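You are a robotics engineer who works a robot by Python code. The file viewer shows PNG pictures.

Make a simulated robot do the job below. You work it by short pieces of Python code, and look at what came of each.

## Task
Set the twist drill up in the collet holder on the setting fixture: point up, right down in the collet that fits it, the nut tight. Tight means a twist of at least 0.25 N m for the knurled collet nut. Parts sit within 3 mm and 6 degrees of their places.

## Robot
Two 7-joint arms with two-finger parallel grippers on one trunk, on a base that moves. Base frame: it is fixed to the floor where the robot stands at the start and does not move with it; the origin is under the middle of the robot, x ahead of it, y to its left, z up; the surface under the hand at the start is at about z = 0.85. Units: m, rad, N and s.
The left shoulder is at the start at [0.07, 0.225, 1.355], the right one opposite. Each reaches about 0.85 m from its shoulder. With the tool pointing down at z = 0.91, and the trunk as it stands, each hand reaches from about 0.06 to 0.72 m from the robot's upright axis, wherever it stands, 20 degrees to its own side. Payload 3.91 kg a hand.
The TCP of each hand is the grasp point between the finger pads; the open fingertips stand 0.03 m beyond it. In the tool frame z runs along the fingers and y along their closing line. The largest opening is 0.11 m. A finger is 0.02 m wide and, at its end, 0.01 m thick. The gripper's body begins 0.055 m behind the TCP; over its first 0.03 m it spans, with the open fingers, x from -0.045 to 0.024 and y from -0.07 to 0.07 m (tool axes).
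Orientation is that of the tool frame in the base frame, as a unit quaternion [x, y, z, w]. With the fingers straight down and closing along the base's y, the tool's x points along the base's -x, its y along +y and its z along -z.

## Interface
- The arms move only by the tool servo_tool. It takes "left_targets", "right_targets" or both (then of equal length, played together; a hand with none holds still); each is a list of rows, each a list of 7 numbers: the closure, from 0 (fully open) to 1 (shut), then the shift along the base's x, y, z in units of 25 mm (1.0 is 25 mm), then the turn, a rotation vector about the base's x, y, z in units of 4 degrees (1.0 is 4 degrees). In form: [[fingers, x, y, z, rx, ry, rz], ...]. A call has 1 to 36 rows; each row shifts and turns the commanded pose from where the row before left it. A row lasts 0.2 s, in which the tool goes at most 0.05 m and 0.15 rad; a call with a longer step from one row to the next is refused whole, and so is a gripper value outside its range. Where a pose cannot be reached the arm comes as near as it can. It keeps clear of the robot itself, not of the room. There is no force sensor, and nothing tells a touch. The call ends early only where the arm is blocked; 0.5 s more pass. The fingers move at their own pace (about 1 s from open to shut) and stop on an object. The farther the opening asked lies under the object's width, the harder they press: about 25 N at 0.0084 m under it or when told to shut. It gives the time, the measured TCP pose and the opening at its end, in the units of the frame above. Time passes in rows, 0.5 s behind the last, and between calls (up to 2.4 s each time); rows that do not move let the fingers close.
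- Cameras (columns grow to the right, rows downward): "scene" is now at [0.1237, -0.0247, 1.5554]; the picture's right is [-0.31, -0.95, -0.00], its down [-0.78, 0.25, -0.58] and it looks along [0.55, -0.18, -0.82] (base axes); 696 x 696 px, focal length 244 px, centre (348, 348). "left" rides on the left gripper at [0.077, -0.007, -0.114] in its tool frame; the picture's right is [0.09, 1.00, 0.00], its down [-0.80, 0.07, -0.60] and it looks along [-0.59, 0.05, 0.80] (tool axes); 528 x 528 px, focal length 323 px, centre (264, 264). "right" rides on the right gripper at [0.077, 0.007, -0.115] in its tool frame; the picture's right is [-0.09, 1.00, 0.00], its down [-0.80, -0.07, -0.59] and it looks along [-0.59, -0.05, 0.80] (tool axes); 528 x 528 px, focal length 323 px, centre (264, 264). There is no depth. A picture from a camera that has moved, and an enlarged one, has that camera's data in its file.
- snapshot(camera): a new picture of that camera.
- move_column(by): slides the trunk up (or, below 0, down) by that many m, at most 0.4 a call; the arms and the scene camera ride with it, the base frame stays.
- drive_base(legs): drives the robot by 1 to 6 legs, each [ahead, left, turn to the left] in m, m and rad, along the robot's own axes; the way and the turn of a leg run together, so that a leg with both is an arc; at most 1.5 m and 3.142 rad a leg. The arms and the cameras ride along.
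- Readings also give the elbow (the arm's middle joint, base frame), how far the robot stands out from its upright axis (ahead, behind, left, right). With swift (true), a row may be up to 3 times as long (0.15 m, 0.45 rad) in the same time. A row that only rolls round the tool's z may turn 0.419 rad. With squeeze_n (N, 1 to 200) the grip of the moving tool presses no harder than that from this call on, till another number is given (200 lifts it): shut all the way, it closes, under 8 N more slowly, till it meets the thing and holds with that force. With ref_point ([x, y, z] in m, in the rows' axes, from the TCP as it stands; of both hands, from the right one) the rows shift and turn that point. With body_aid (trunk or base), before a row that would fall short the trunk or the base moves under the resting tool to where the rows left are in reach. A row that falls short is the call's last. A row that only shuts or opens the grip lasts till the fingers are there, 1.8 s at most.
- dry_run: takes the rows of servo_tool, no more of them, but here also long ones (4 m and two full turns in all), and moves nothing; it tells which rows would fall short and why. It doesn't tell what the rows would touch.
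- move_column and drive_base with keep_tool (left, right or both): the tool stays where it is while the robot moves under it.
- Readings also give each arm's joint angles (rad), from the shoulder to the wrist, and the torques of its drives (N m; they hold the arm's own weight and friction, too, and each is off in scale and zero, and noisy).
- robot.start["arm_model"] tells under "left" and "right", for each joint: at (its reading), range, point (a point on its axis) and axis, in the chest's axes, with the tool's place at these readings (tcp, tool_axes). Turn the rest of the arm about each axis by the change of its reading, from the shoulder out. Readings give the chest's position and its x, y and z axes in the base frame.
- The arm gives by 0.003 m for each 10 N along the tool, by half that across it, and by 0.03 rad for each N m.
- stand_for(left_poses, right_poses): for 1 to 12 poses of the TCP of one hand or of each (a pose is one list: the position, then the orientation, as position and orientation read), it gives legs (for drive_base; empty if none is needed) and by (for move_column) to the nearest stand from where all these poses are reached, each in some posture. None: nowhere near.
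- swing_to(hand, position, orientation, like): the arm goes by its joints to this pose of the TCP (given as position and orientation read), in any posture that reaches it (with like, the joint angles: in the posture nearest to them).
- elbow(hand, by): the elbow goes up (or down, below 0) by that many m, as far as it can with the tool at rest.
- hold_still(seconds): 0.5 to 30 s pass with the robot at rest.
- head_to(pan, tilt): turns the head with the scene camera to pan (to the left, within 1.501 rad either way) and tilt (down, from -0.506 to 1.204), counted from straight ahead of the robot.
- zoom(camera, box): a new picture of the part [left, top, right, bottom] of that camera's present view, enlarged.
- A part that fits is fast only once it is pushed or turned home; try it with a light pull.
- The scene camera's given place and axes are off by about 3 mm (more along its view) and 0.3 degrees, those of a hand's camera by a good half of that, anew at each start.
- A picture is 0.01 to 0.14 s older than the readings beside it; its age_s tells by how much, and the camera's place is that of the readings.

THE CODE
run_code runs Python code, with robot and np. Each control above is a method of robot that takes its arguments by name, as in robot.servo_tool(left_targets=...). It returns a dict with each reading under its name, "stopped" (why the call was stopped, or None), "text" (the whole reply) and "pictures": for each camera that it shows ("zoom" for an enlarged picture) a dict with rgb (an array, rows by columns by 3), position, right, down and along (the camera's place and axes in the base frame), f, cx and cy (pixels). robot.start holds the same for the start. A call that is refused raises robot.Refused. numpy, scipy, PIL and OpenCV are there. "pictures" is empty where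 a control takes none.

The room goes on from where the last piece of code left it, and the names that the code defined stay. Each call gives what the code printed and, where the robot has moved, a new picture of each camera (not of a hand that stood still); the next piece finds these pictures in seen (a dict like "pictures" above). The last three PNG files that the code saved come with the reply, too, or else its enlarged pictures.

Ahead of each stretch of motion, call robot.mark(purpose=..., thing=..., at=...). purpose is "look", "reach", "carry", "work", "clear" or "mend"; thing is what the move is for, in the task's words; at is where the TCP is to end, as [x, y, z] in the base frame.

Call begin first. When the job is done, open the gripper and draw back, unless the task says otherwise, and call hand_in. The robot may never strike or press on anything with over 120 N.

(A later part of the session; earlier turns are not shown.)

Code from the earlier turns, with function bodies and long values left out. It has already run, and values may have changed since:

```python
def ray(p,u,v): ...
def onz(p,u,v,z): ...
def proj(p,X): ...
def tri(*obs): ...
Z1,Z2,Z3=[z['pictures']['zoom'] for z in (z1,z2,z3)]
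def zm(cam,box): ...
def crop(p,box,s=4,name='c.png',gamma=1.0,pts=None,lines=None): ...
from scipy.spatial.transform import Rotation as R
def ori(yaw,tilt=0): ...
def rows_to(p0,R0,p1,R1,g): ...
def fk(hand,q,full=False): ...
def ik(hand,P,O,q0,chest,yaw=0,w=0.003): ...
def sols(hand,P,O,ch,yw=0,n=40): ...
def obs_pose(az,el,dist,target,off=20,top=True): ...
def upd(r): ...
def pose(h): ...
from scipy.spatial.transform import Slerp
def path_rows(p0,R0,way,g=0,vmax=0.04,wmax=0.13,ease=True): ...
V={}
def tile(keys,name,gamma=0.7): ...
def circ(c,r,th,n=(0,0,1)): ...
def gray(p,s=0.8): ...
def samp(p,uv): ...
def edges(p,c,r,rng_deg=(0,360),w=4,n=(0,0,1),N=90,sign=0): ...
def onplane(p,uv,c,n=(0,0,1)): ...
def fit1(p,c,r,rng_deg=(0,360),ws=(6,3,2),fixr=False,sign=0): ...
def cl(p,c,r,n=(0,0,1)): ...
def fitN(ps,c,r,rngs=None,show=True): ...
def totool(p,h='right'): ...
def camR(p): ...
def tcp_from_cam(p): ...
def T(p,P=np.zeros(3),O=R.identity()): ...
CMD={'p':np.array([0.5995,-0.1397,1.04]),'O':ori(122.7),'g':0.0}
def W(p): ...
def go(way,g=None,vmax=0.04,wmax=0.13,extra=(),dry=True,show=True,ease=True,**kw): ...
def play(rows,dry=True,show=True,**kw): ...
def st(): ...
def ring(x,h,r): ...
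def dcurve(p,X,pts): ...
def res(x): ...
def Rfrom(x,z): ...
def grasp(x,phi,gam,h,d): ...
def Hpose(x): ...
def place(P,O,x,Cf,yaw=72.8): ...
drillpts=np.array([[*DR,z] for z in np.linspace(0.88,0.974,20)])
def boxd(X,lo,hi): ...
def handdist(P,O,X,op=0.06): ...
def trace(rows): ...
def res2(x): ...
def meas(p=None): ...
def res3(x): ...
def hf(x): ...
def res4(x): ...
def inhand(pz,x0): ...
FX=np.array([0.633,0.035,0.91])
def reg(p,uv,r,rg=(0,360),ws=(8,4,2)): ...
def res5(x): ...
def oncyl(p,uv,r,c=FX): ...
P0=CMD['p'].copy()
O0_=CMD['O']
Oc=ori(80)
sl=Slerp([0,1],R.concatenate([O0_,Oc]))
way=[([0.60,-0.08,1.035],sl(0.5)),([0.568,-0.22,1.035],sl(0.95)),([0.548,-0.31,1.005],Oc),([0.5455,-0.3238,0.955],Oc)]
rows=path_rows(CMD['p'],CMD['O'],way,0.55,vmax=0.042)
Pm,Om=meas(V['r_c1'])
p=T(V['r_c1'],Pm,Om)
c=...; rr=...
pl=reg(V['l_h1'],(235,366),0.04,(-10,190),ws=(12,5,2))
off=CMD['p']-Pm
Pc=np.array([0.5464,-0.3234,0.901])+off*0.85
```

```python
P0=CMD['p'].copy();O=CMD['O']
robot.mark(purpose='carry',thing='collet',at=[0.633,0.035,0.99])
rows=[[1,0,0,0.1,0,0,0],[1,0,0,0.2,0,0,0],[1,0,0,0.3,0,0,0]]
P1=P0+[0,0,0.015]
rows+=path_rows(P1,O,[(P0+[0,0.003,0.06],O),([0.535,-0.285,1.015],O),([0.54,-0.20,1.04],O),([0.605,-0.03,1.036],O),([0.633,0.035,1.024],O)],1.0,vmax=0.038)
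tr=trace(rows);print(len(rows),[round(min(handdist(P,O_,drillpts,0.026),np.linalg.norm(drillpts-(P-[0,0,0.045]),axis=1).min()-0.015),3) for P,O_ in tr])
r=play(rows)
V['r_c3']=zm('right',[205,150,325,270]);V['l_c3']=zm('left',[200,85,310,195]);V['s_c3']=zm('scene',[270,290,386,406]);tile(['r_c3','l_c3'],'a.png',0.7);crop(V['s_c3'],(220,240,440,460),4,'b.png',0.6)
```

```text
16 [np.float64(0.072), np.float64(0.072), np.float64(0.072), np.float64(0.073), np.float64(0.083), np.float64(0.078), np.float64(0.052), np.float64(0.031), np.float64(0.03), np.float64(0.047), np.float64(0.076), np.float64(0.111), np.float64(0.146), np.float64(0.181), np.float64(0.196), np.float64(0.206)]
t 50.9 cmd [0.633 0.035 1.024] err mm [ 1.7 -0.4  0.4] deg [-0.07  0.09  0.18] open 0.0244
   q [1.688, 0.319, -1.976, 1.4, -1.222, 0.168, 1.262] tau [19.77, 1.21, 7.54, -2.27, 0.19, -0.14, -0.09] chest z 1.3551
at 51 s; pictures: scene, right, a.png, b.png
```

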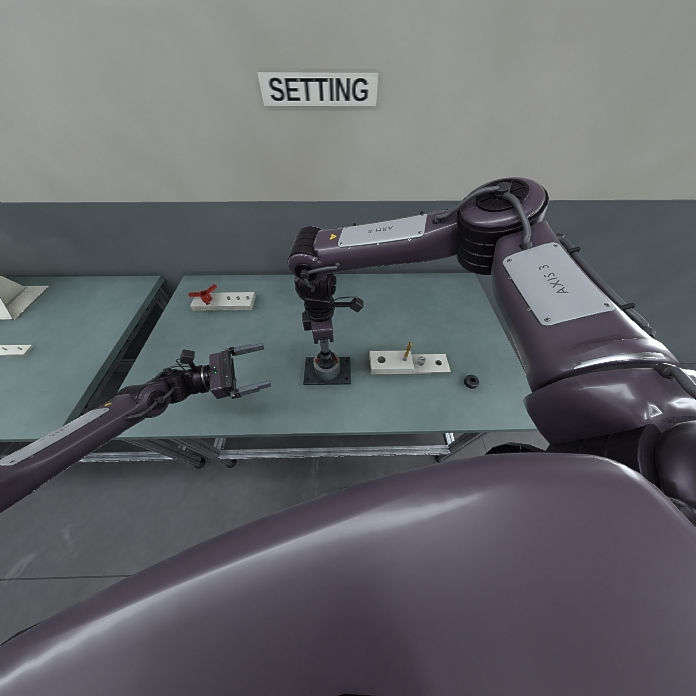

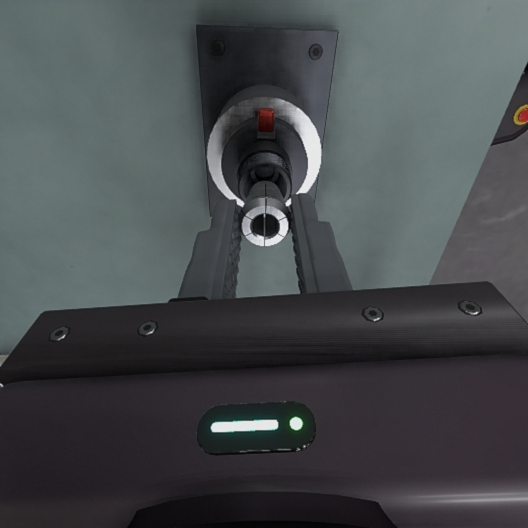

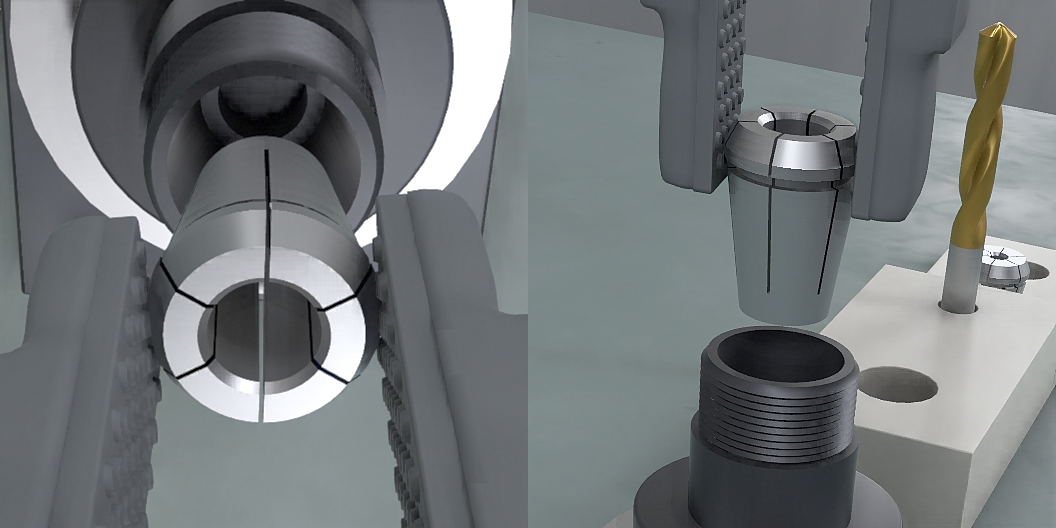

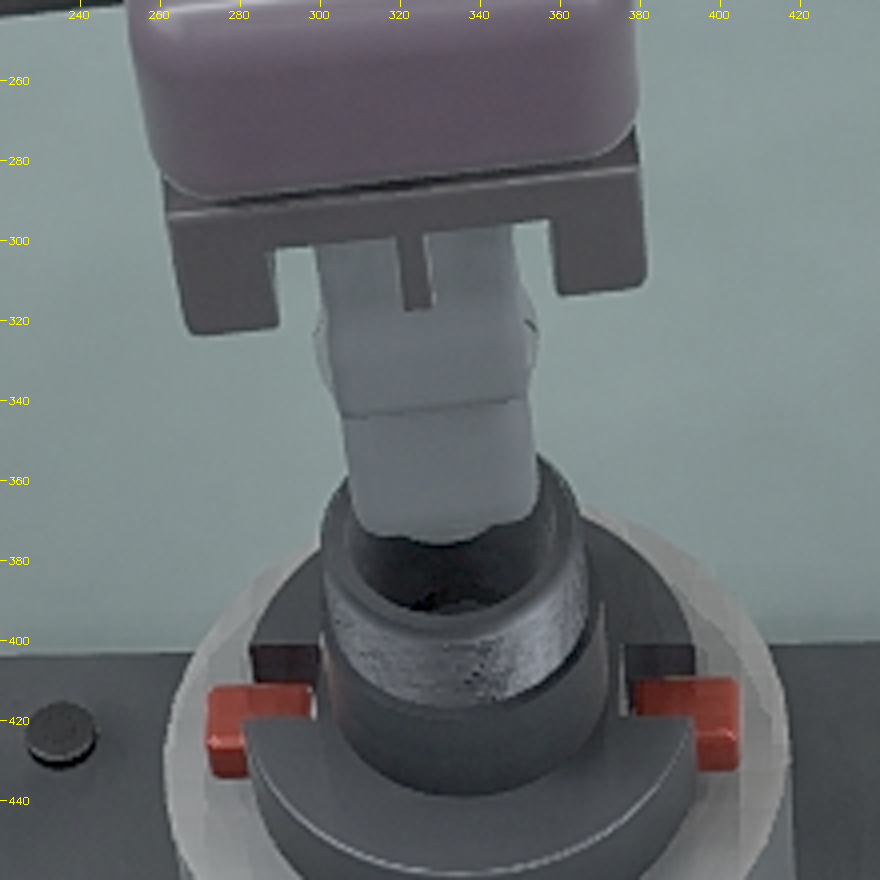

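```python
Pm,Om=meas(V['r_c3']);print(Pm-CMD['p'])
p=T(V['r_c3'],Pm,Om)
cc,rr,e=fit1(p,onz(p,261,335,Pm[2]-0.019),0.0072,ws=(6,2),fixr=True);print('collet top',cc,e,Om.inv().apply(cc-Pm))
hb,rr,e=fit1(p,onz(p,262,166,0.96),0.01265,(165,355),ws=(8,3,2));print('holder bore',hb,rr,e)
crop(p,(100,30,430,440),2,'a.png',0.7,lines=[cl(p,cc,0.0072),cl(p,hb,rr)])
pl=V['l_c3']
hb2,rr,e=fit1(pl,onz(pl,252,356,0.96),0.01265,ws=(6,2));ct2,r2,e=fit1(pl,onz(pl,265,123,cc[2]),0.0072,ws=(4,2));print(hb2,rr,ct2,r2)
```

```text
[ 0.0013 -0.0006  0.0001]
collet top [0.6343 0.0347 1.0055] 0.021617242934731176 [-0.0003  0.0001  0.0186]
holder bore [0.6344 0.0353 0.96  ] 0.012968603020843981 0.029818974970064784
[0.6327 0.033  0.96  ] 0.012736738810033517 [0.6327 0.0402 1.0055] 0.006969758612707666
at 51 s; pictures: a.png
```

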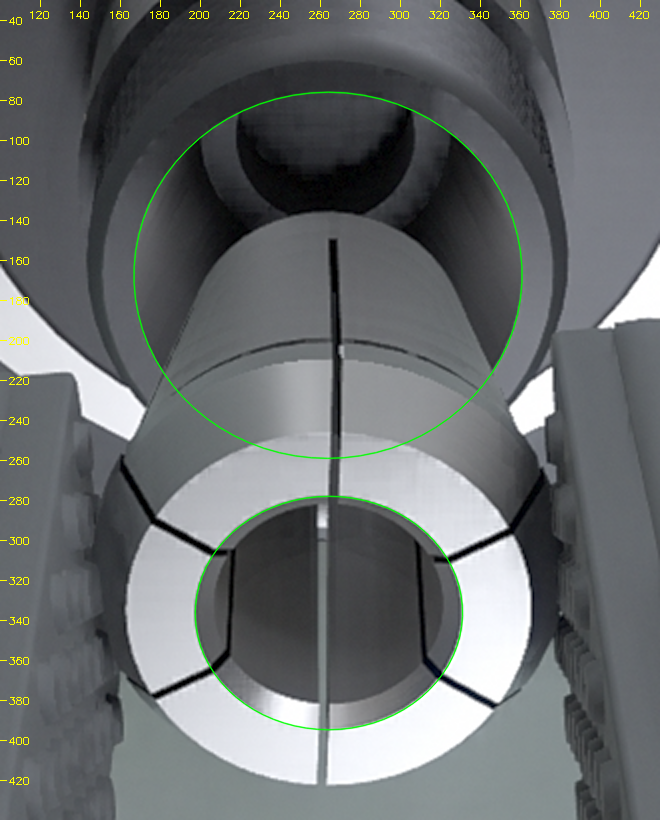

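```python
P0=CMD['p'].copy();O=CMD['O']
r=go([(P0+[0,0.0004,-0.0305],O)],vmax=0.007)
V['l_c4']=zm('left',[210,110,298,198]);tile(['l_c4'],'a.png',0.7)
```

```text
t 52.4 cmd [0.633  0.0354 0.9935] err mm [-0.8 -0.7 -0.3] deg [-0.07  0.09  0.18] open 0.0244
   q [1.628, 0.304, -1.997, 1.361, -1.178, 0.134, 1.246] tau [19.4, 0.89, 7.59, -2.44, 0.2, -0.1, -0.11] chest z 1.3551
at 52 s; pictures: scene, right, a.png
```

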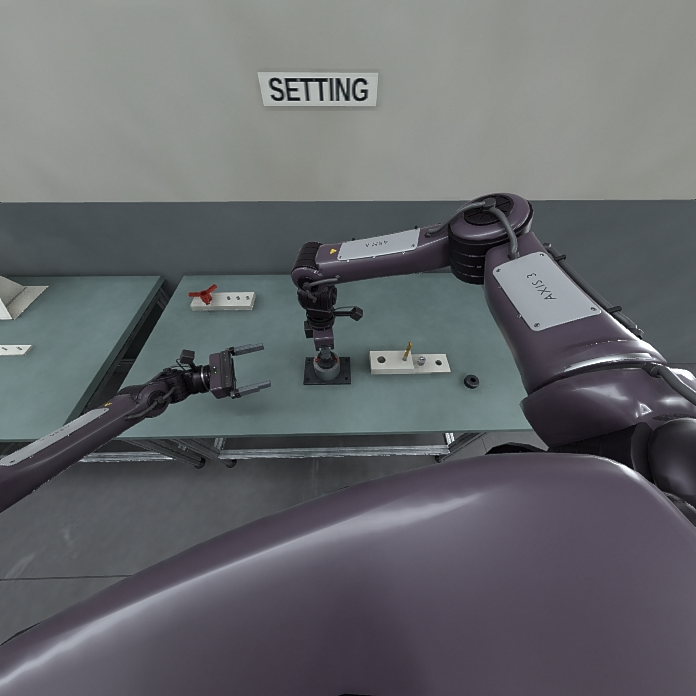

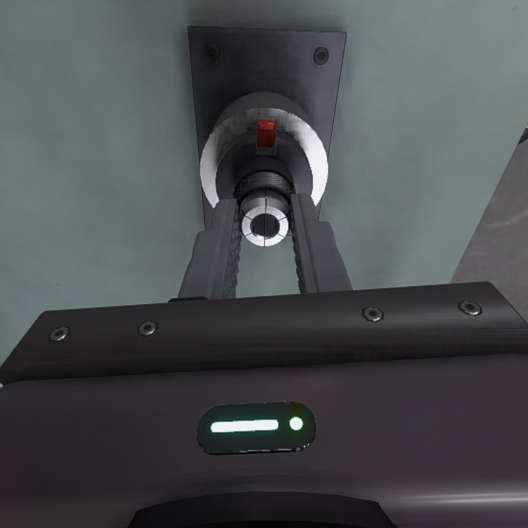

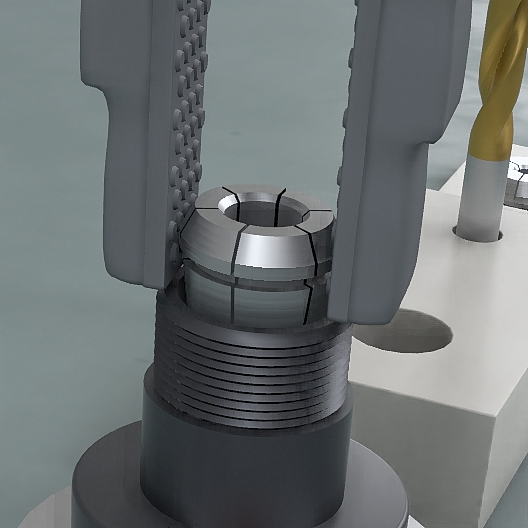

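```python
print(tri((V['r_nut'],254,279),(Z2,94,116),(V['l_nut2'],336,239),(V['l_c2'],504,269)))
P0=CMD['p'].copy();O=CMD['O']
robot.mark(purpose='clear',thing='collet',at=(P0+[0,0,0.03]).tolist())
play([[0.55,0,0,0,0,0,0],[0.45,0,0,0.5,0,0,0],[0.45,0,0,0.8,0,0,0]],show=False)
NX=np.array([0.4500,-0.3885,0.868])
way=[([0.585,-0.06,1.035],ori(108)),([0.505,-0.22,1.03],ori(152)),([0.457,-0.365,0.985],ori(190)),([NX[0],NX[1],0.94],ori(200))]
rows=path_rows(CMD['p'],CMD['O'],way,0.42,vmax=0.045,wmax=0.145)
print(len(rows),[round(handdist(P,O,drillpts,0.065),3) for P,O in trace(rows)])
robot.mark(purpose='reach',thing='collet nut',at=[NX[0],NX[1],0.884])
r=play(rows)
V['r_n1']=zm('right',[210,135,320,245]);V['l_h2']=zm('left',[210,110,298,198]);tile(['r_n1','l_h2'],'a.png',0.6)
```

```text
(array([ 0.4496, -0.3875,  0.8695]), array([0.0003, 0.0015, 0.0021, 0.0016]))
16 [np.float64(0.198), np.float64(0.182), np.float64(0.163), np.float64(0.133), np.float64(0.106), np.float64(0.083), np.float64(0.067), np.float64(0.058), np.float64(0.055), np.float64(0.055), np.float64(0.066), np.float64(0.089), np.float64(0.118), np.float64(0.146), np.float64(0.141), np.float64(0.135)]
t 58.1 cmd [ 0.45   -0.3885  0.94  ] err mm [ 1.5 -0.9  0.4] deg [ 0.13 -0.09 -0.19] open 0.0637
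   q [1.859, 1.534, -2.367, 1.662, -1.059, -0.033, -1.803] tau [8.27, -3.71, 6.98, -0.78, 0.18, -0.06, -0.11] chest z 1.352
at 58 s; pictures: scene, right, a.png
```

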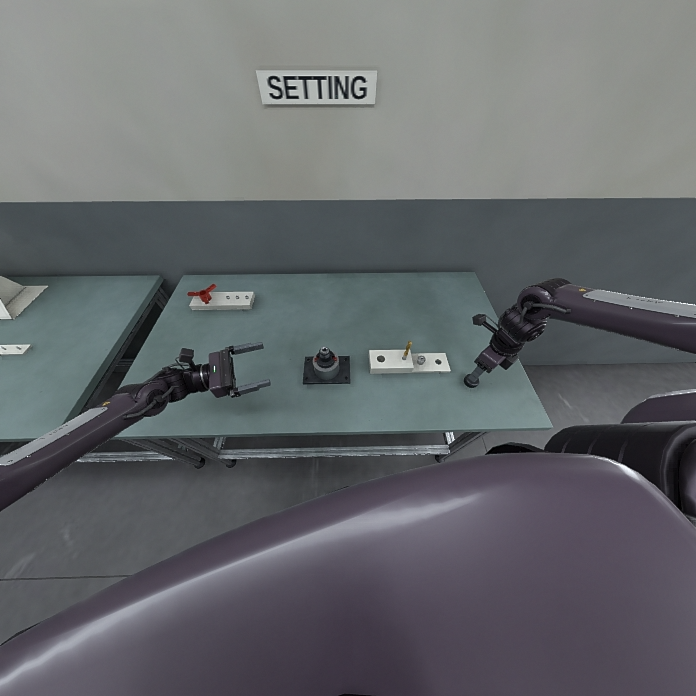

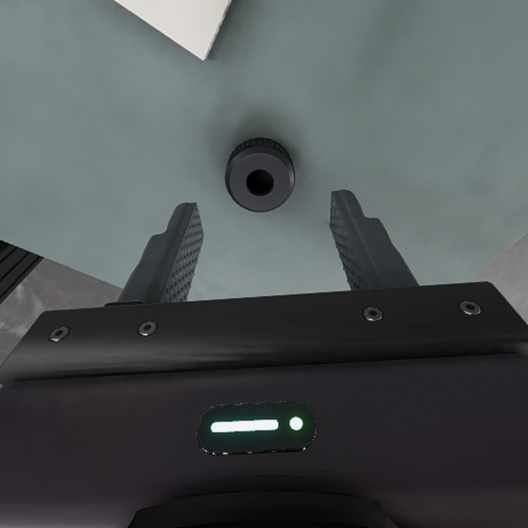

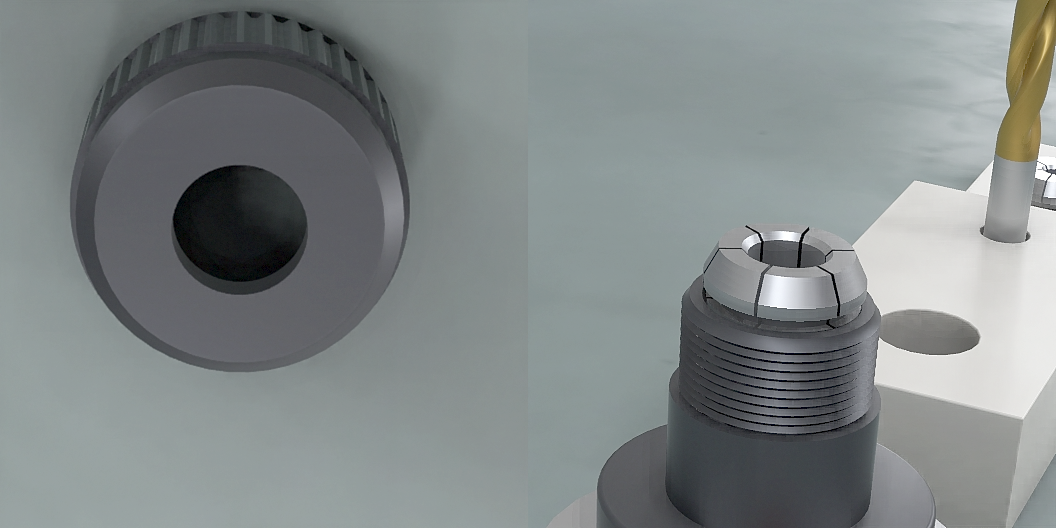

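```python
Pm,Om=meas(V['r_n1']);print(Pm-CMD['p'])
p=T(V['r_n1'],Pm,Om)
V['l_n1']=zm('left',[300,90,388,178])
o=[]
for pp,uv in [(p,(240,229)),(V['r_nut'],(254,279))]:
    c,rr,e=fit1(pp,onz(pp,*uv,0.870),0.0083,ws=(6,2));c2,r2,e=fit1(pp,c,0.018,ws=(5,2));print(c,rr,c2,r2);o.append((pp,*proj(pp,c2)))
print(tri(*o))
nc,nr,e=fit1(p,onz(p,240,229,0.870),0.018,ws=(6,2))
pl=V['l_n1'];
crop(pl,(180,190,360,340),5,'a.png',0.5)
# table seen by this camera: lower rim of the nut
for zb in (0.848,0.85,0.852): print(zb,proj(p,circ([nc[0],nc[1],zb],0.021,np.radians([20.]))))
crop(p,(40,0,440,400),2,'b.png',0.5,lines=[cl(p,nc,nr)])
pl=V['l_h2']
V['l_h3']=zm('left',[200,130,310,240]);pl3=reg(V['l_h3'],(235,366),0.04,(-10,190),ws=(12,5,2))
pl=dict(pl)
for k in('right','down','along'): pl[k]=pl3[k]
for z in (0.967,0.968,0.969): print(fit1(pl,onz(pl,259,247,z),0.0108,ws=(5,2)))
```

```text
[ 0.0019 -0.0014 -0.0007]
[ 0.4517 -0.387   0.87  ] 0.008491609885211202 [ 0.4517 -0.3869  0.87  ] 0.018092008223109277
[ 0.4501 -0.3876  0.87  ] 0.008457707574982005 [ 0.4501 -0.3876  0.87  ] 0.01798554327838065
(array([ 0.4506, -0.3876,  0.868 ]), array([0.0006, 0.0006]))
0.848 [[225.4822   8.4783]]
0.85 [[225.1899  12.8373]]
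0.852 [[224.8928  17.2681]]
reg [0.632  0.0323 0.91  ] 0.0400940907646602 0.05940453796982742
(array([0.6326, 0.0326, 0.967 ]), np.float64(0.01079860062902966), np.float64(0.07564954931281627))
(array([0.6325, 0.0351, 0.968 ]), np.float64(0.010710027102423626), np.float64(0.0857355796047782))
(array([0.6324, 0.0376, 0.969 ]), np.float64(0.010620322663410614), np.float64(0.08114526056725302))
at 58 s; pictures: a.png, b.png
```

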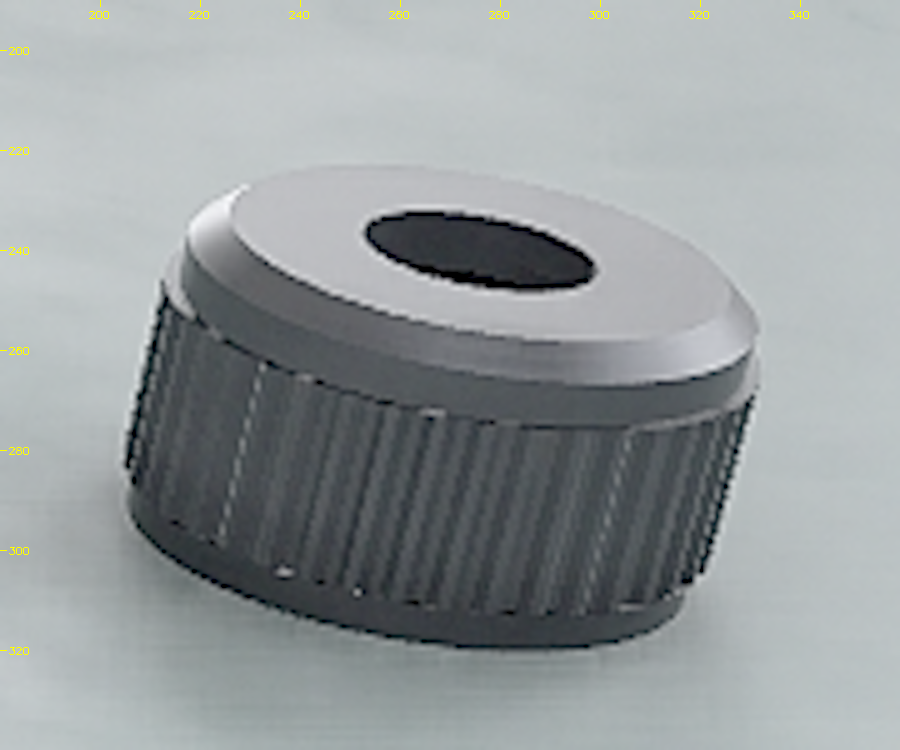

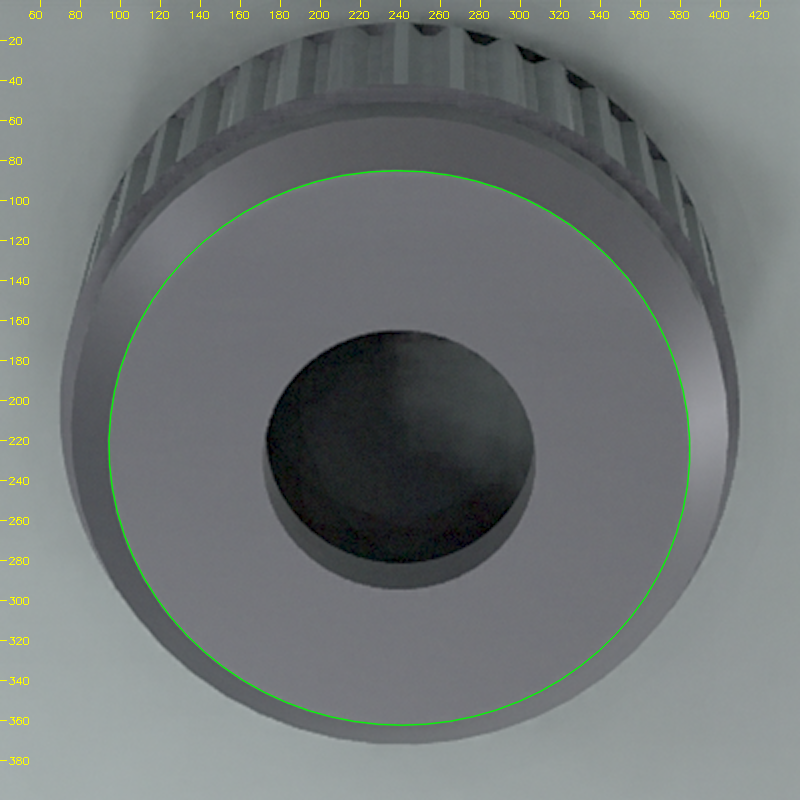

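```python
off=CMD['p']-Pm
Pc=np.array([0.4515,-0.3870,0.8848])+off*np.array([0.7,0.7,0.3])
robot.mark(purpose='reach',thing='collet nut',at=[0.4515,-0.387,0.885])
r=go([(Pc+[0,0,0.03],CMD['O']),(Pc,CMD['O'])],g=0.47,vmax=0.018,extra=[1.0])
V['r_n2']=zm('right',[195,150,335,290]);V['l_n2']=zm('left',[300,90,388,178]);tile(['r_n2','l_n2'],'a.png',0.6)
p=T(V['r_n2']);print(fit1(p,onz(p,264,300,0.015),0.018,ws=(12,5,2),fixr=True))
```

```text
t 60.7 cmd [ 0.4502 -0.386   0.885 ] err mm [-0.5 -0.5 -0. ] deg [ 0.11  0.02 -0.08] open 0.0421
   q [1.564, 1.428, -2.258, 1.576, -0.874, -0.002, -1.772] tau [8.3, 0.29, 5.61, -1.47, 0.33, -0.14, -0.04] chest z 1.3478
(array([0.0001, 0.0001, 0.014 ]), 0.018, np.float64(0.02083378401917385))
at 61 s; pictures: scene, right, a.png
```

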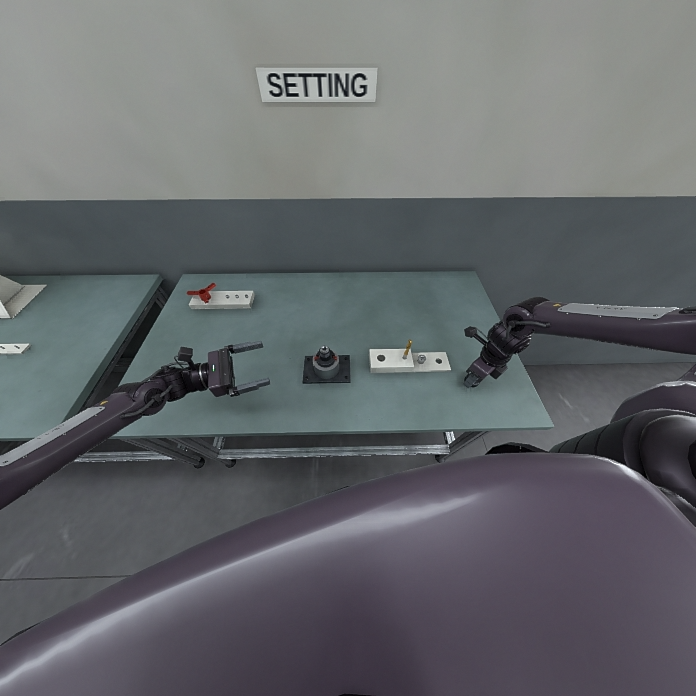

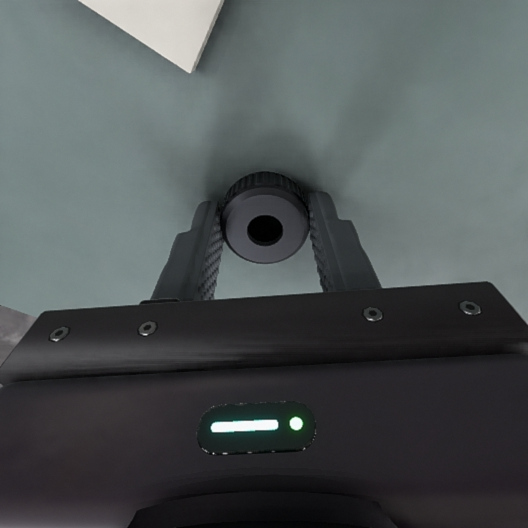

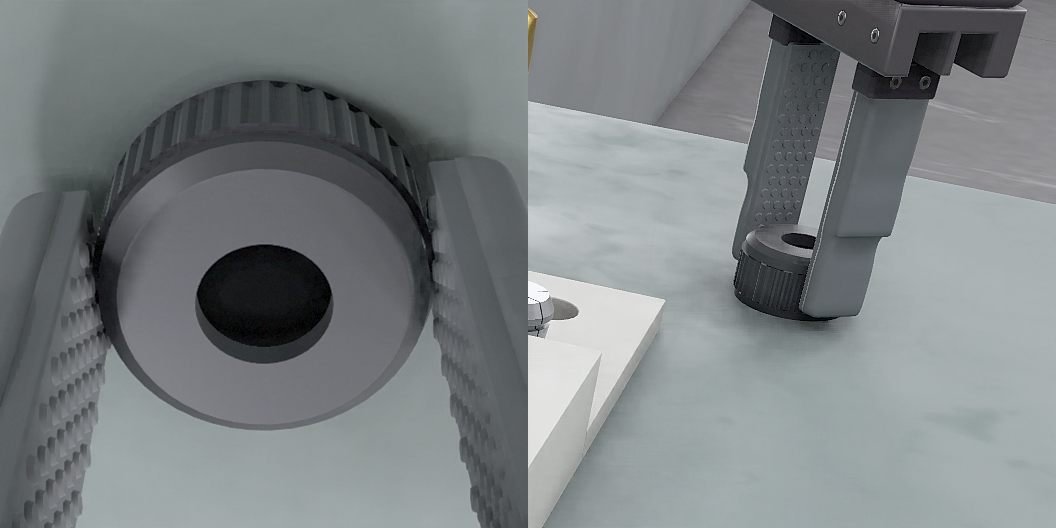

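```python
P0=CMD['p'].copy()
way=[(P0+[0,0.002,0.03],ori(202)),([0.46,-0.33,0.99],ori(212)),([0.50,-0.21,1.03],ori(245)),([0.60,-0.02,1.032],ori(298)),([0.633,0.035,1.024],ori(312)),([0.633,0.035,1.013],ori(312))]
rows=path_rows(CMD['p'],CMD['O'],way,1.0,vmax=0.04,wmax=0.145)
print(len(rows),[round(handdist(P,O,drillpts,0.045),3) for P,O in trace(rows)])
robot.mark(purpose='carry',thing='collet nut',at=[0.633,0.035,0.995])
r=play(rows)
V['r_n3']=zm('right',[195,130,335,270]);V['l_n3']=zm('left',[200,95,310,205]);V['s_n3']=zm('scene',[270,290,386,406]);tile(['r_n3','l_n3'],'a.png',0.6);crop(V['s_n3'],(220,240,440,460),4,'b.png',0.6)
```

```text
17 [np.float64(0.117), np.float64(0.112), np.float64(0.117), np.float64(0.128), np.float64(0.123), np.float64(0.092), np.float64(0.061), np.float64(0.042), np.float64(0.037), np.float64(0.053), np.float64(0.084), np.float64(0.113), np.float64(0.134), np.float64(0.153), np.float64(0.172), np.float64(0.193), np.float64(0.192)]
t 65.3 cmd [0.633 0.035 1.013] err mm [ 0.  -1.1 -1.1] deg [ 0.    0.   -0.16] open 0.0421
   q [1.686, 0.309, -2.002, 1.395, -1.196, 0.173, -2.777] tau [20.05, 0.98, 7.52, -2.76, 0.23, 0.0, -0.13] chest z 1.3514
at 65 s; pictures: scene, right, a.png, b.png
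```

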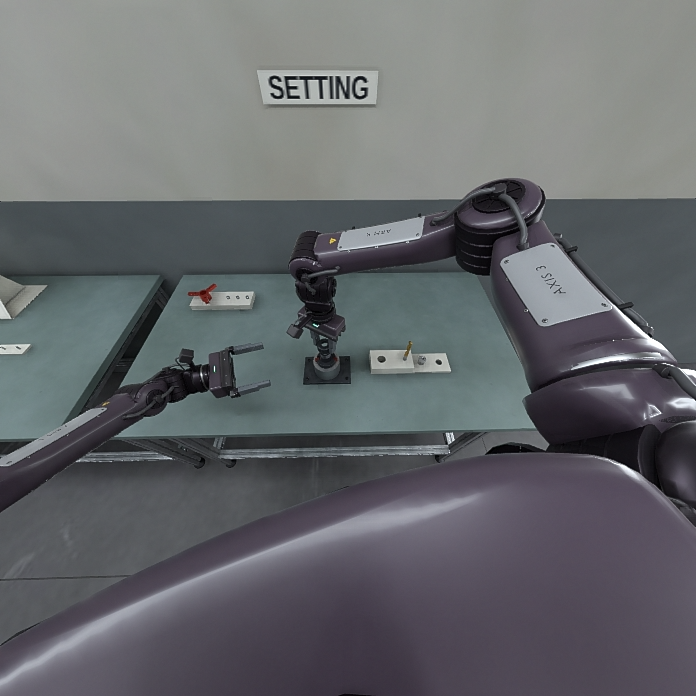

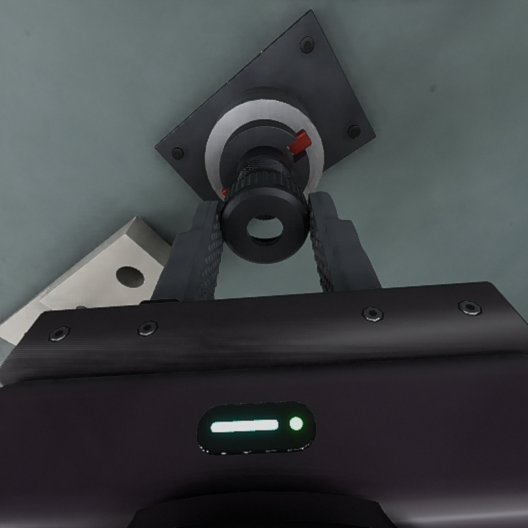

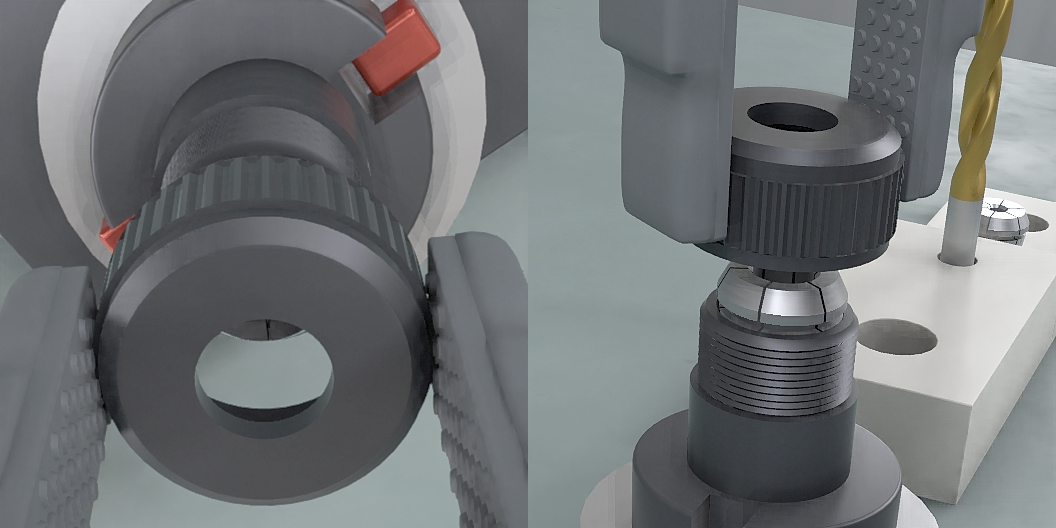

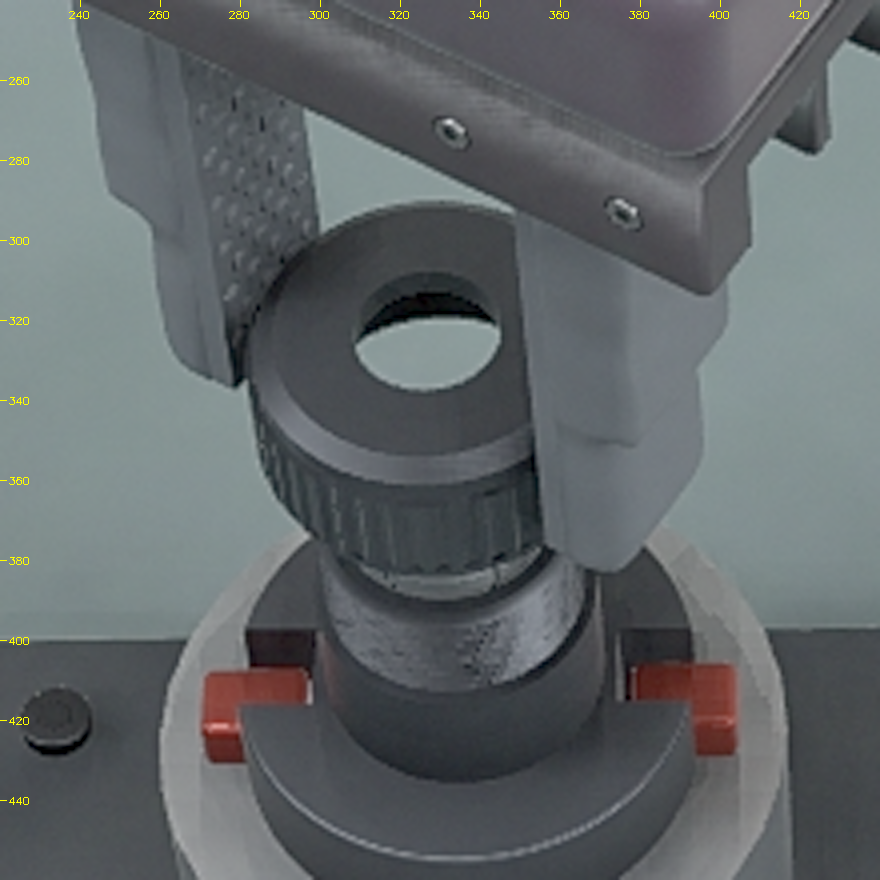

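```python
def reg2(p,X,r,rg,ws=(8,4,2),uv=None):
    X=np.array(X,float)
    c,rr,e=fit1(p,X if uv is None else onz(p,*uv,X[2]),r,rg,ws=ws)
    d1=c-p['position'];d2=X-p['position'];D=R.from_rotvec(np.cross(d1/np.linalg.norm(d1),d2/np.linalg.norm(d2)))
    q=dict(p)
    for k in('right','down','along'): q[k]=D.apply(p[k])
    print('  reg',c,round(rr,5),round(e,3));return q
def samecam(p,q):
    p=dict(p)
    for k in('position','right','down','along'): p[k]=q[k]
    return p
def views():
    l=reg2(zm('left',[200,130,310,240]),FX,0.04,(10,170),ws=(14,5,2))
    s=reg2(zm('scene',[270,290,386,406]),FX,0.04,(80,250),ws=(8,4,2),uv=(339,427))
    return l,s
l_,s_=views()
pl=samecam(V['l_n3'],l_);ps=s_
Pm,Om=meas(V['r_n3']);print(Pm-CMD['p'])
rf=T(zm('right',[195,85,335,225]),Pm,Om)
cf,rr,e=fit1(rf,[0.633,0.035,0.9125],0.04,(30,230),ws=(16,6,2));print('fixture in right frame',cf,rr,e)
pr=T(V['r_n3'],Pm,Om)
cr,_,e=fit1(pr,Pm+[0,0,-0.014],0.018,ws=(12,5,2),fixr=True);print('nut by right',cr,Om.inv().apply(cr-Pm),e)
c1,r1,e=fit1(pl,onz(pl,265,116,0.995),0.0085,ws=(5,2));c2,r2,e2=fit1(ps,onz(ps,327,322,0.995),0.018,(40,190),ws=(4,2))
print(c1,r1,e,c2,r2,e2)
print(tri((pl,*proj(pl,c1)),(ps,*proj(ps,c2))),tri((pl,*proj(pl,c1)),(ps,327,322.5)))
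hh_,r3,e=fit1(ps,[0.633,0.035,0.926],0.0287,(90,240),ws=(3,2));print('flange by scene',hh_,r3)
hh_,r3,e=fit1(l_,[0.633,0.035,0.926],0.0287,(100,200),ws=(3,2));print('flange by left',hh_,r3)
crop(rf,(0,0,528,528),1.5,'a.png',0.6,lines=[cl(rf,cf,0.04)])
```

```text
reg [0.6325 0.0319 0.91  ] 0.03999 0.061
  reg [0.6311 0.0355 0.91  ] 0.04061 0.105
[ 0.0001 -0.0009 -0.0018]
fixture in right frame [0.6323 0.0351 0.9125] 0.039637147485308916 0.03423950266508852
nut by right [0.6323 0.0354 1.0005] [0.0015 0.0002 0.0107] 0.07730254470821041
[0.6331 0.0308 0.995 ] 0.008422648489127169 0.09787615273458475 [0.6349 0.0339 0.995 ] 0.01834461386159042 0.06212575891122868
(array([0.6334, 0.0342, 0.9963]), array([0.0005, 0.0005])) (array([0.6333, 0.0342, 0.9963]), array([0.0004, 0.0004]))
flange by scene [0.6317 0.0355 0.926 ] 0.028376799089066394
flange by left [0.633  0.0358 0.926 ] 0.02860491919022288
at 65 s; pictures: a.png
```

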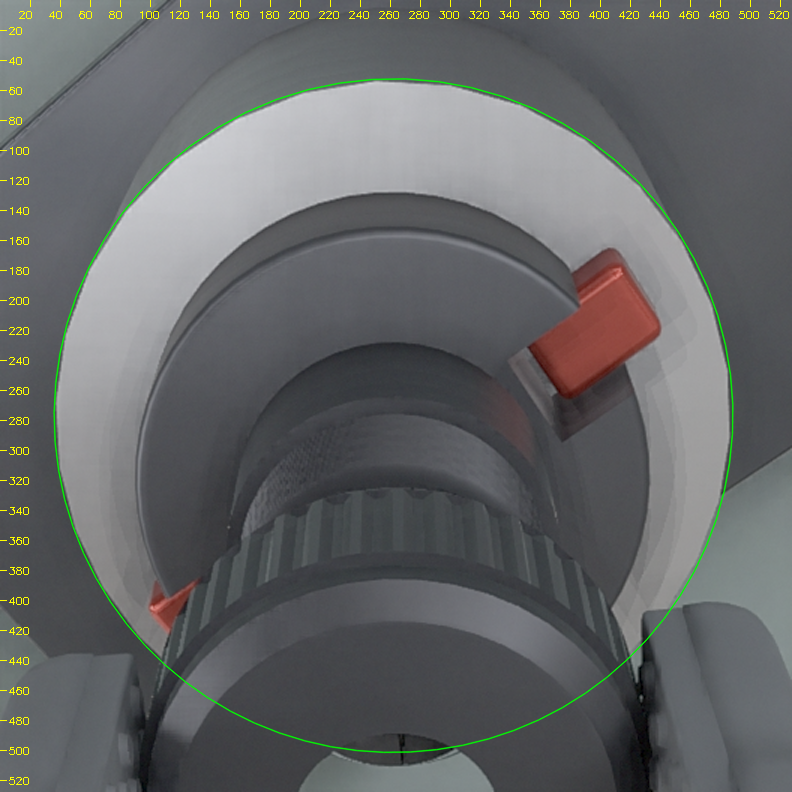

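```python
P0=CMD['p'].copy();O=CMD['O']
r=go([(P0+[-0.0004,0.0007,-0.004],O),(P0+[-0.0004,0.0007,-0.0185],O)],vmax=0.004)
def nutcheck(save='a.png',zg=None,show=True):
    l=reg2(zm('left',[200,130,310,240]),FX,0.04,(10,170),ws=(14,5,2))
    pl=samecam(zm('left',[208,112,296,200]),l)
    V['nl']=pl;V['nr']=zm('right',[195,150,335,290])
    p=T(V['nr']);c,_,e=fit1(p,[0,0,NZ[0]],0.018,ws=(8,4,2),fixr=True);print('  nut in tool',c,round(e,3))
    return pl,c
NZ=[0.014]
pl,c=nutcheck()
def nutz(pl,z0,rg=(0,360)):
    # the hole's rim, held on the holder's axis
    c,rr,e=fit1(pl,[0.633,0.035,z0],0.0085,rg,ws=(14,6,2));o,d=ray(pl,*proj(pl,c));X=o+d*(0.035-o[1])/d[1];print('  nut top',X,round(rr,5),round(e,3));return X
X=nutz(pl,0.978)
crop(pl,(0,0,528,528),1.6,'a.png',0.55,lines=[cl(pl,X,0.0085)]);tile(['nr'],'b.png',0.6)
```

```text
t 66.8 cmd [0.6326 0.0357 0.9945] err mm [ 1.5  1.1 -0.9] deg [ 0.05  0.1  -0.16] open 0.0421
   q [1.651, 0.295, -2.018, 1.368, -1.168, 0.155, -2.784] tau [20.04, 0.25, 7.53, -2.39, 0.23, -0.02, -0.1] chest z 1.3514
  reg [0.6325 0.0319 0.91  ] 0.03999 0.068
  nut in tool [0.     0.0001 0.0141] 0.024
  nut top [0.6328 0.035  0.9777] 0.00835 0.057
at 67 s; pictures: scene, right, a.png, b.png
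```

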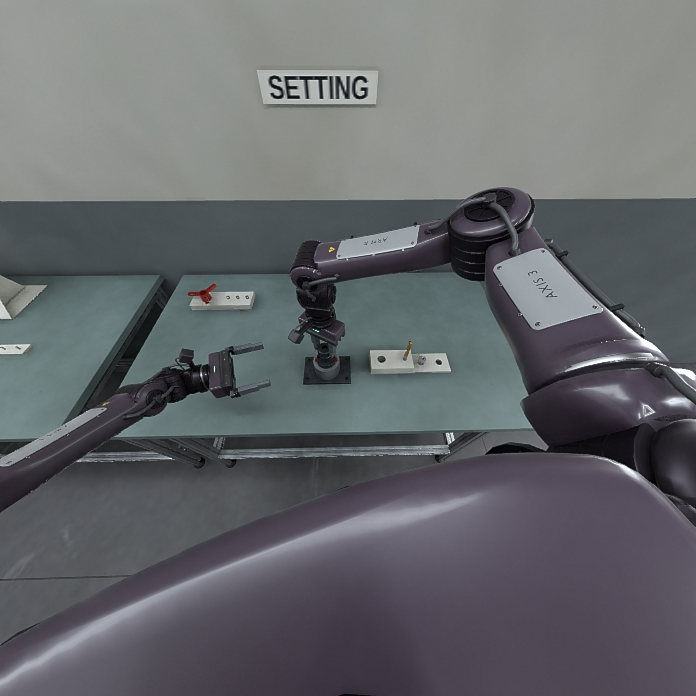

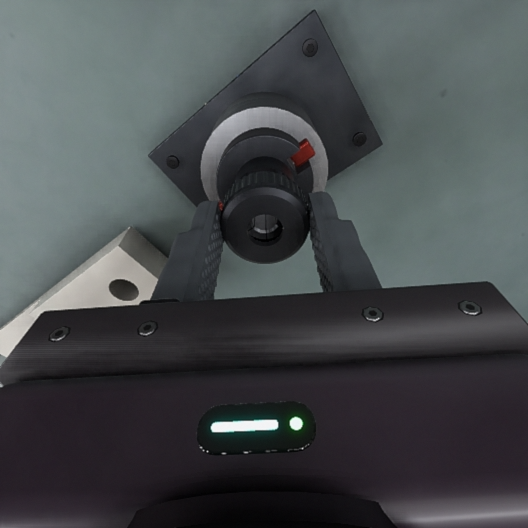

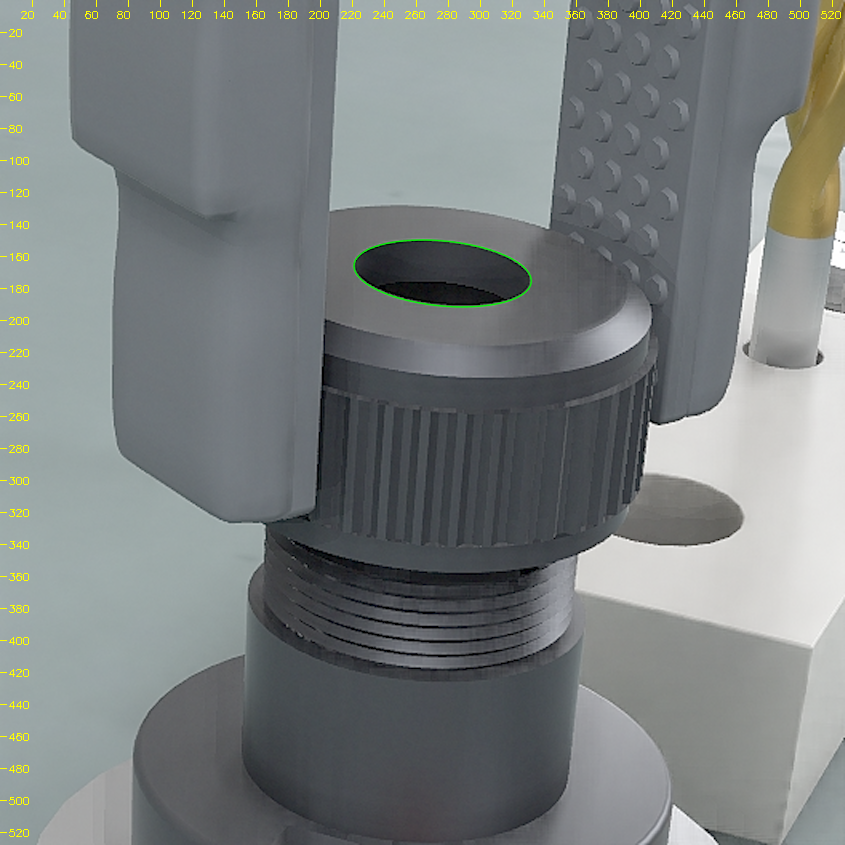

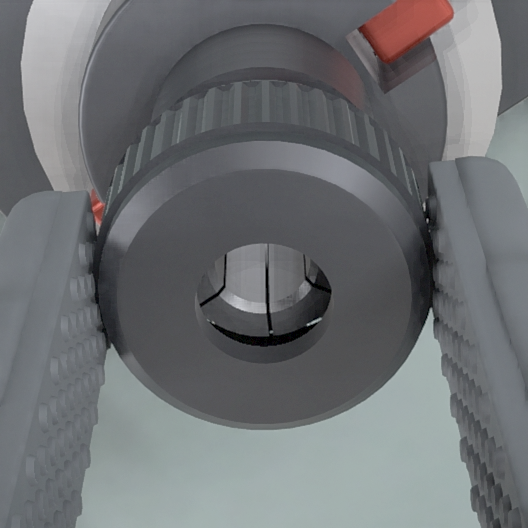

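```python
P0=CMD['p'].copy();O=CMD['O']
r=go([(P0+[0,0,-0.004],O)],vmax=0.002,ease=False)
pl,c=nutcheck();X=nutz(pl,0.975)
crop(pl,(0,0,528,528),1.6,'a.png',0.55,lines=[cl(pl,X,0.0085)])
```

```text
t 67.4 cmd [0.6326 0.0357 0.9905] err mm [1.5 1.  3.1] deg [-0.1   0.05 -0.16] open 0.0421
   q [1.651, 0.293, -2.018, 1.365, -1.166, 0.157, -2.786] tau [16.33, 1.25, 5.47, -2.22, 0.3, 0.04, -0.19] chest z 1.3528
  reg [0.6324 0.0319 0.91  ] 0.04 0.066
  nut in tool [0.     0.0001 0.0141] 0.026
  nut top [0.6328 0.035  0.9737] 0.00829 0.123
at 67 s; pictures: scene, a.png
```

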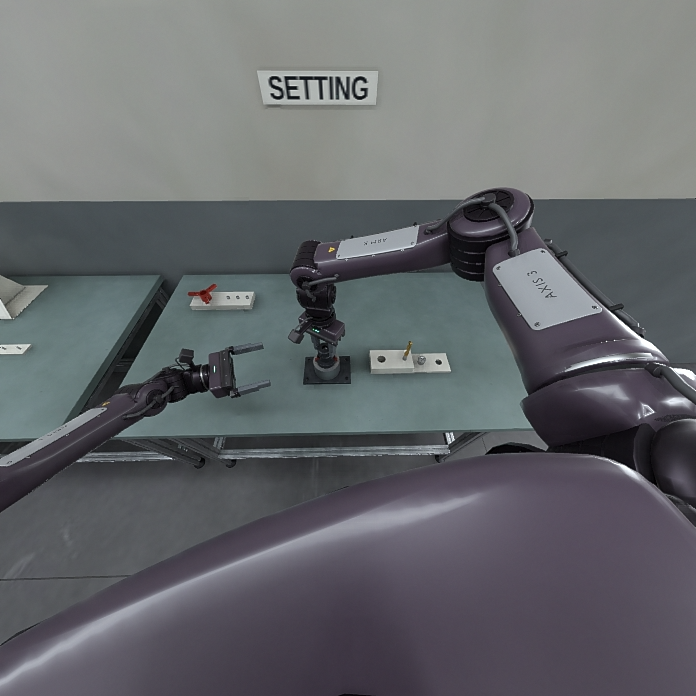

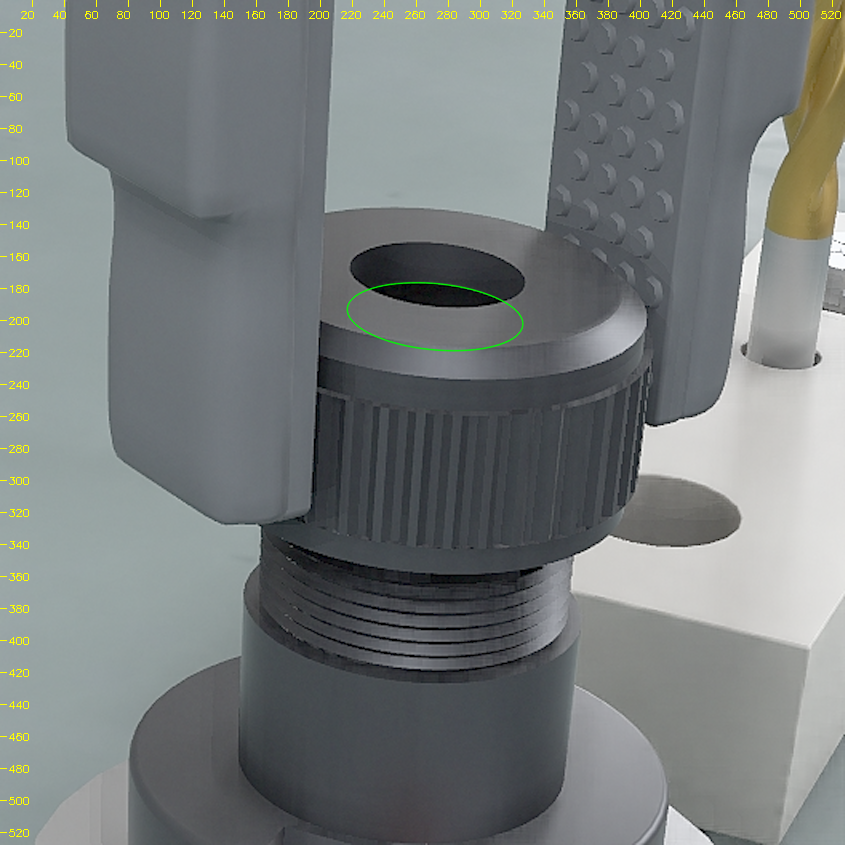

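```python
def nutz2(pl,z0,span=0.003):
    best=None
    th=np.linspace(0,2*np.pi,60,endpoint=False)
    for z in np.arange(z0-span,z0+span,0.0001):
        for dx in np.arange(-0.001,0.0011,0.0002):
            c=np.array([0.633+dx,0.035,z])
            a=samp(pl,proj(pl,circ(c,0.0080,th))).sum(1);b=samp(pl,proj(pl,circ(c,0.0089,th))).sum(1)
            sc=np.mean(np.minimum(b-a,6))
            if best is None or sc>best[0]: best=(sc,c)
    c,rr,e=fit1(pl,best[1],0.0084,ws=(3,2));o,d=ray(pl,*proj(pl,c));X=o+d*(0.035-o[1])/d[1];print('  nut top',X.round(5),round(rr,5),round(e,3));return X
print(nutz2(pl,0.977))
def rollrows(deg,g,step=20):
    n=int(np.ceil(abs(deg)/step))+1;w=np.ones(n);w[0]=w[-1]=0.5;w=w/w.sum()*deg
    return [[g,0,0,0,0,0,x/4] for x in w]
robot.mark(purpose='work',thing='collet nut',at=[0.633,0.035,0.992])
r=play([[1,0,0,0.03,0,0,-1]]+rollrows(-176,1.0))
pl,c=nutcheck();X=nutz2(pl,0.9765)
crop(pl,(0,0,528,528),1.6,'a.png',0.55,lines=[cl(pl,X,0.0085)])
```

```text
nut top [0.6328 0.035  0.9777] 0.00839 0.053
[0.6328 0.035  0.9777]
t 70.1 cmd [0.6326 0.0357 0.9912] err mm [ 0.3 -0.4  1.9] deg [-0.05 -0.1  -0.41] open 0.0421
   q [1.595, 0.312, -1.937, 1.346, -1.22, 0.098, 0.319] tau [17.34, -0.03, 6.04, -1.85, 0.29, 0.06, -0.07] chest z 1.3544
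  reg [0.6332 0.0333 0.91  ] 0.03989 0.066
  nut in tool [0.0001 0.0001 0.0139] 0.026
  nut top [0.633  0.035  0.9769] 0.00842 0.05
at 70 s; pictures: scene, right, a.png
```

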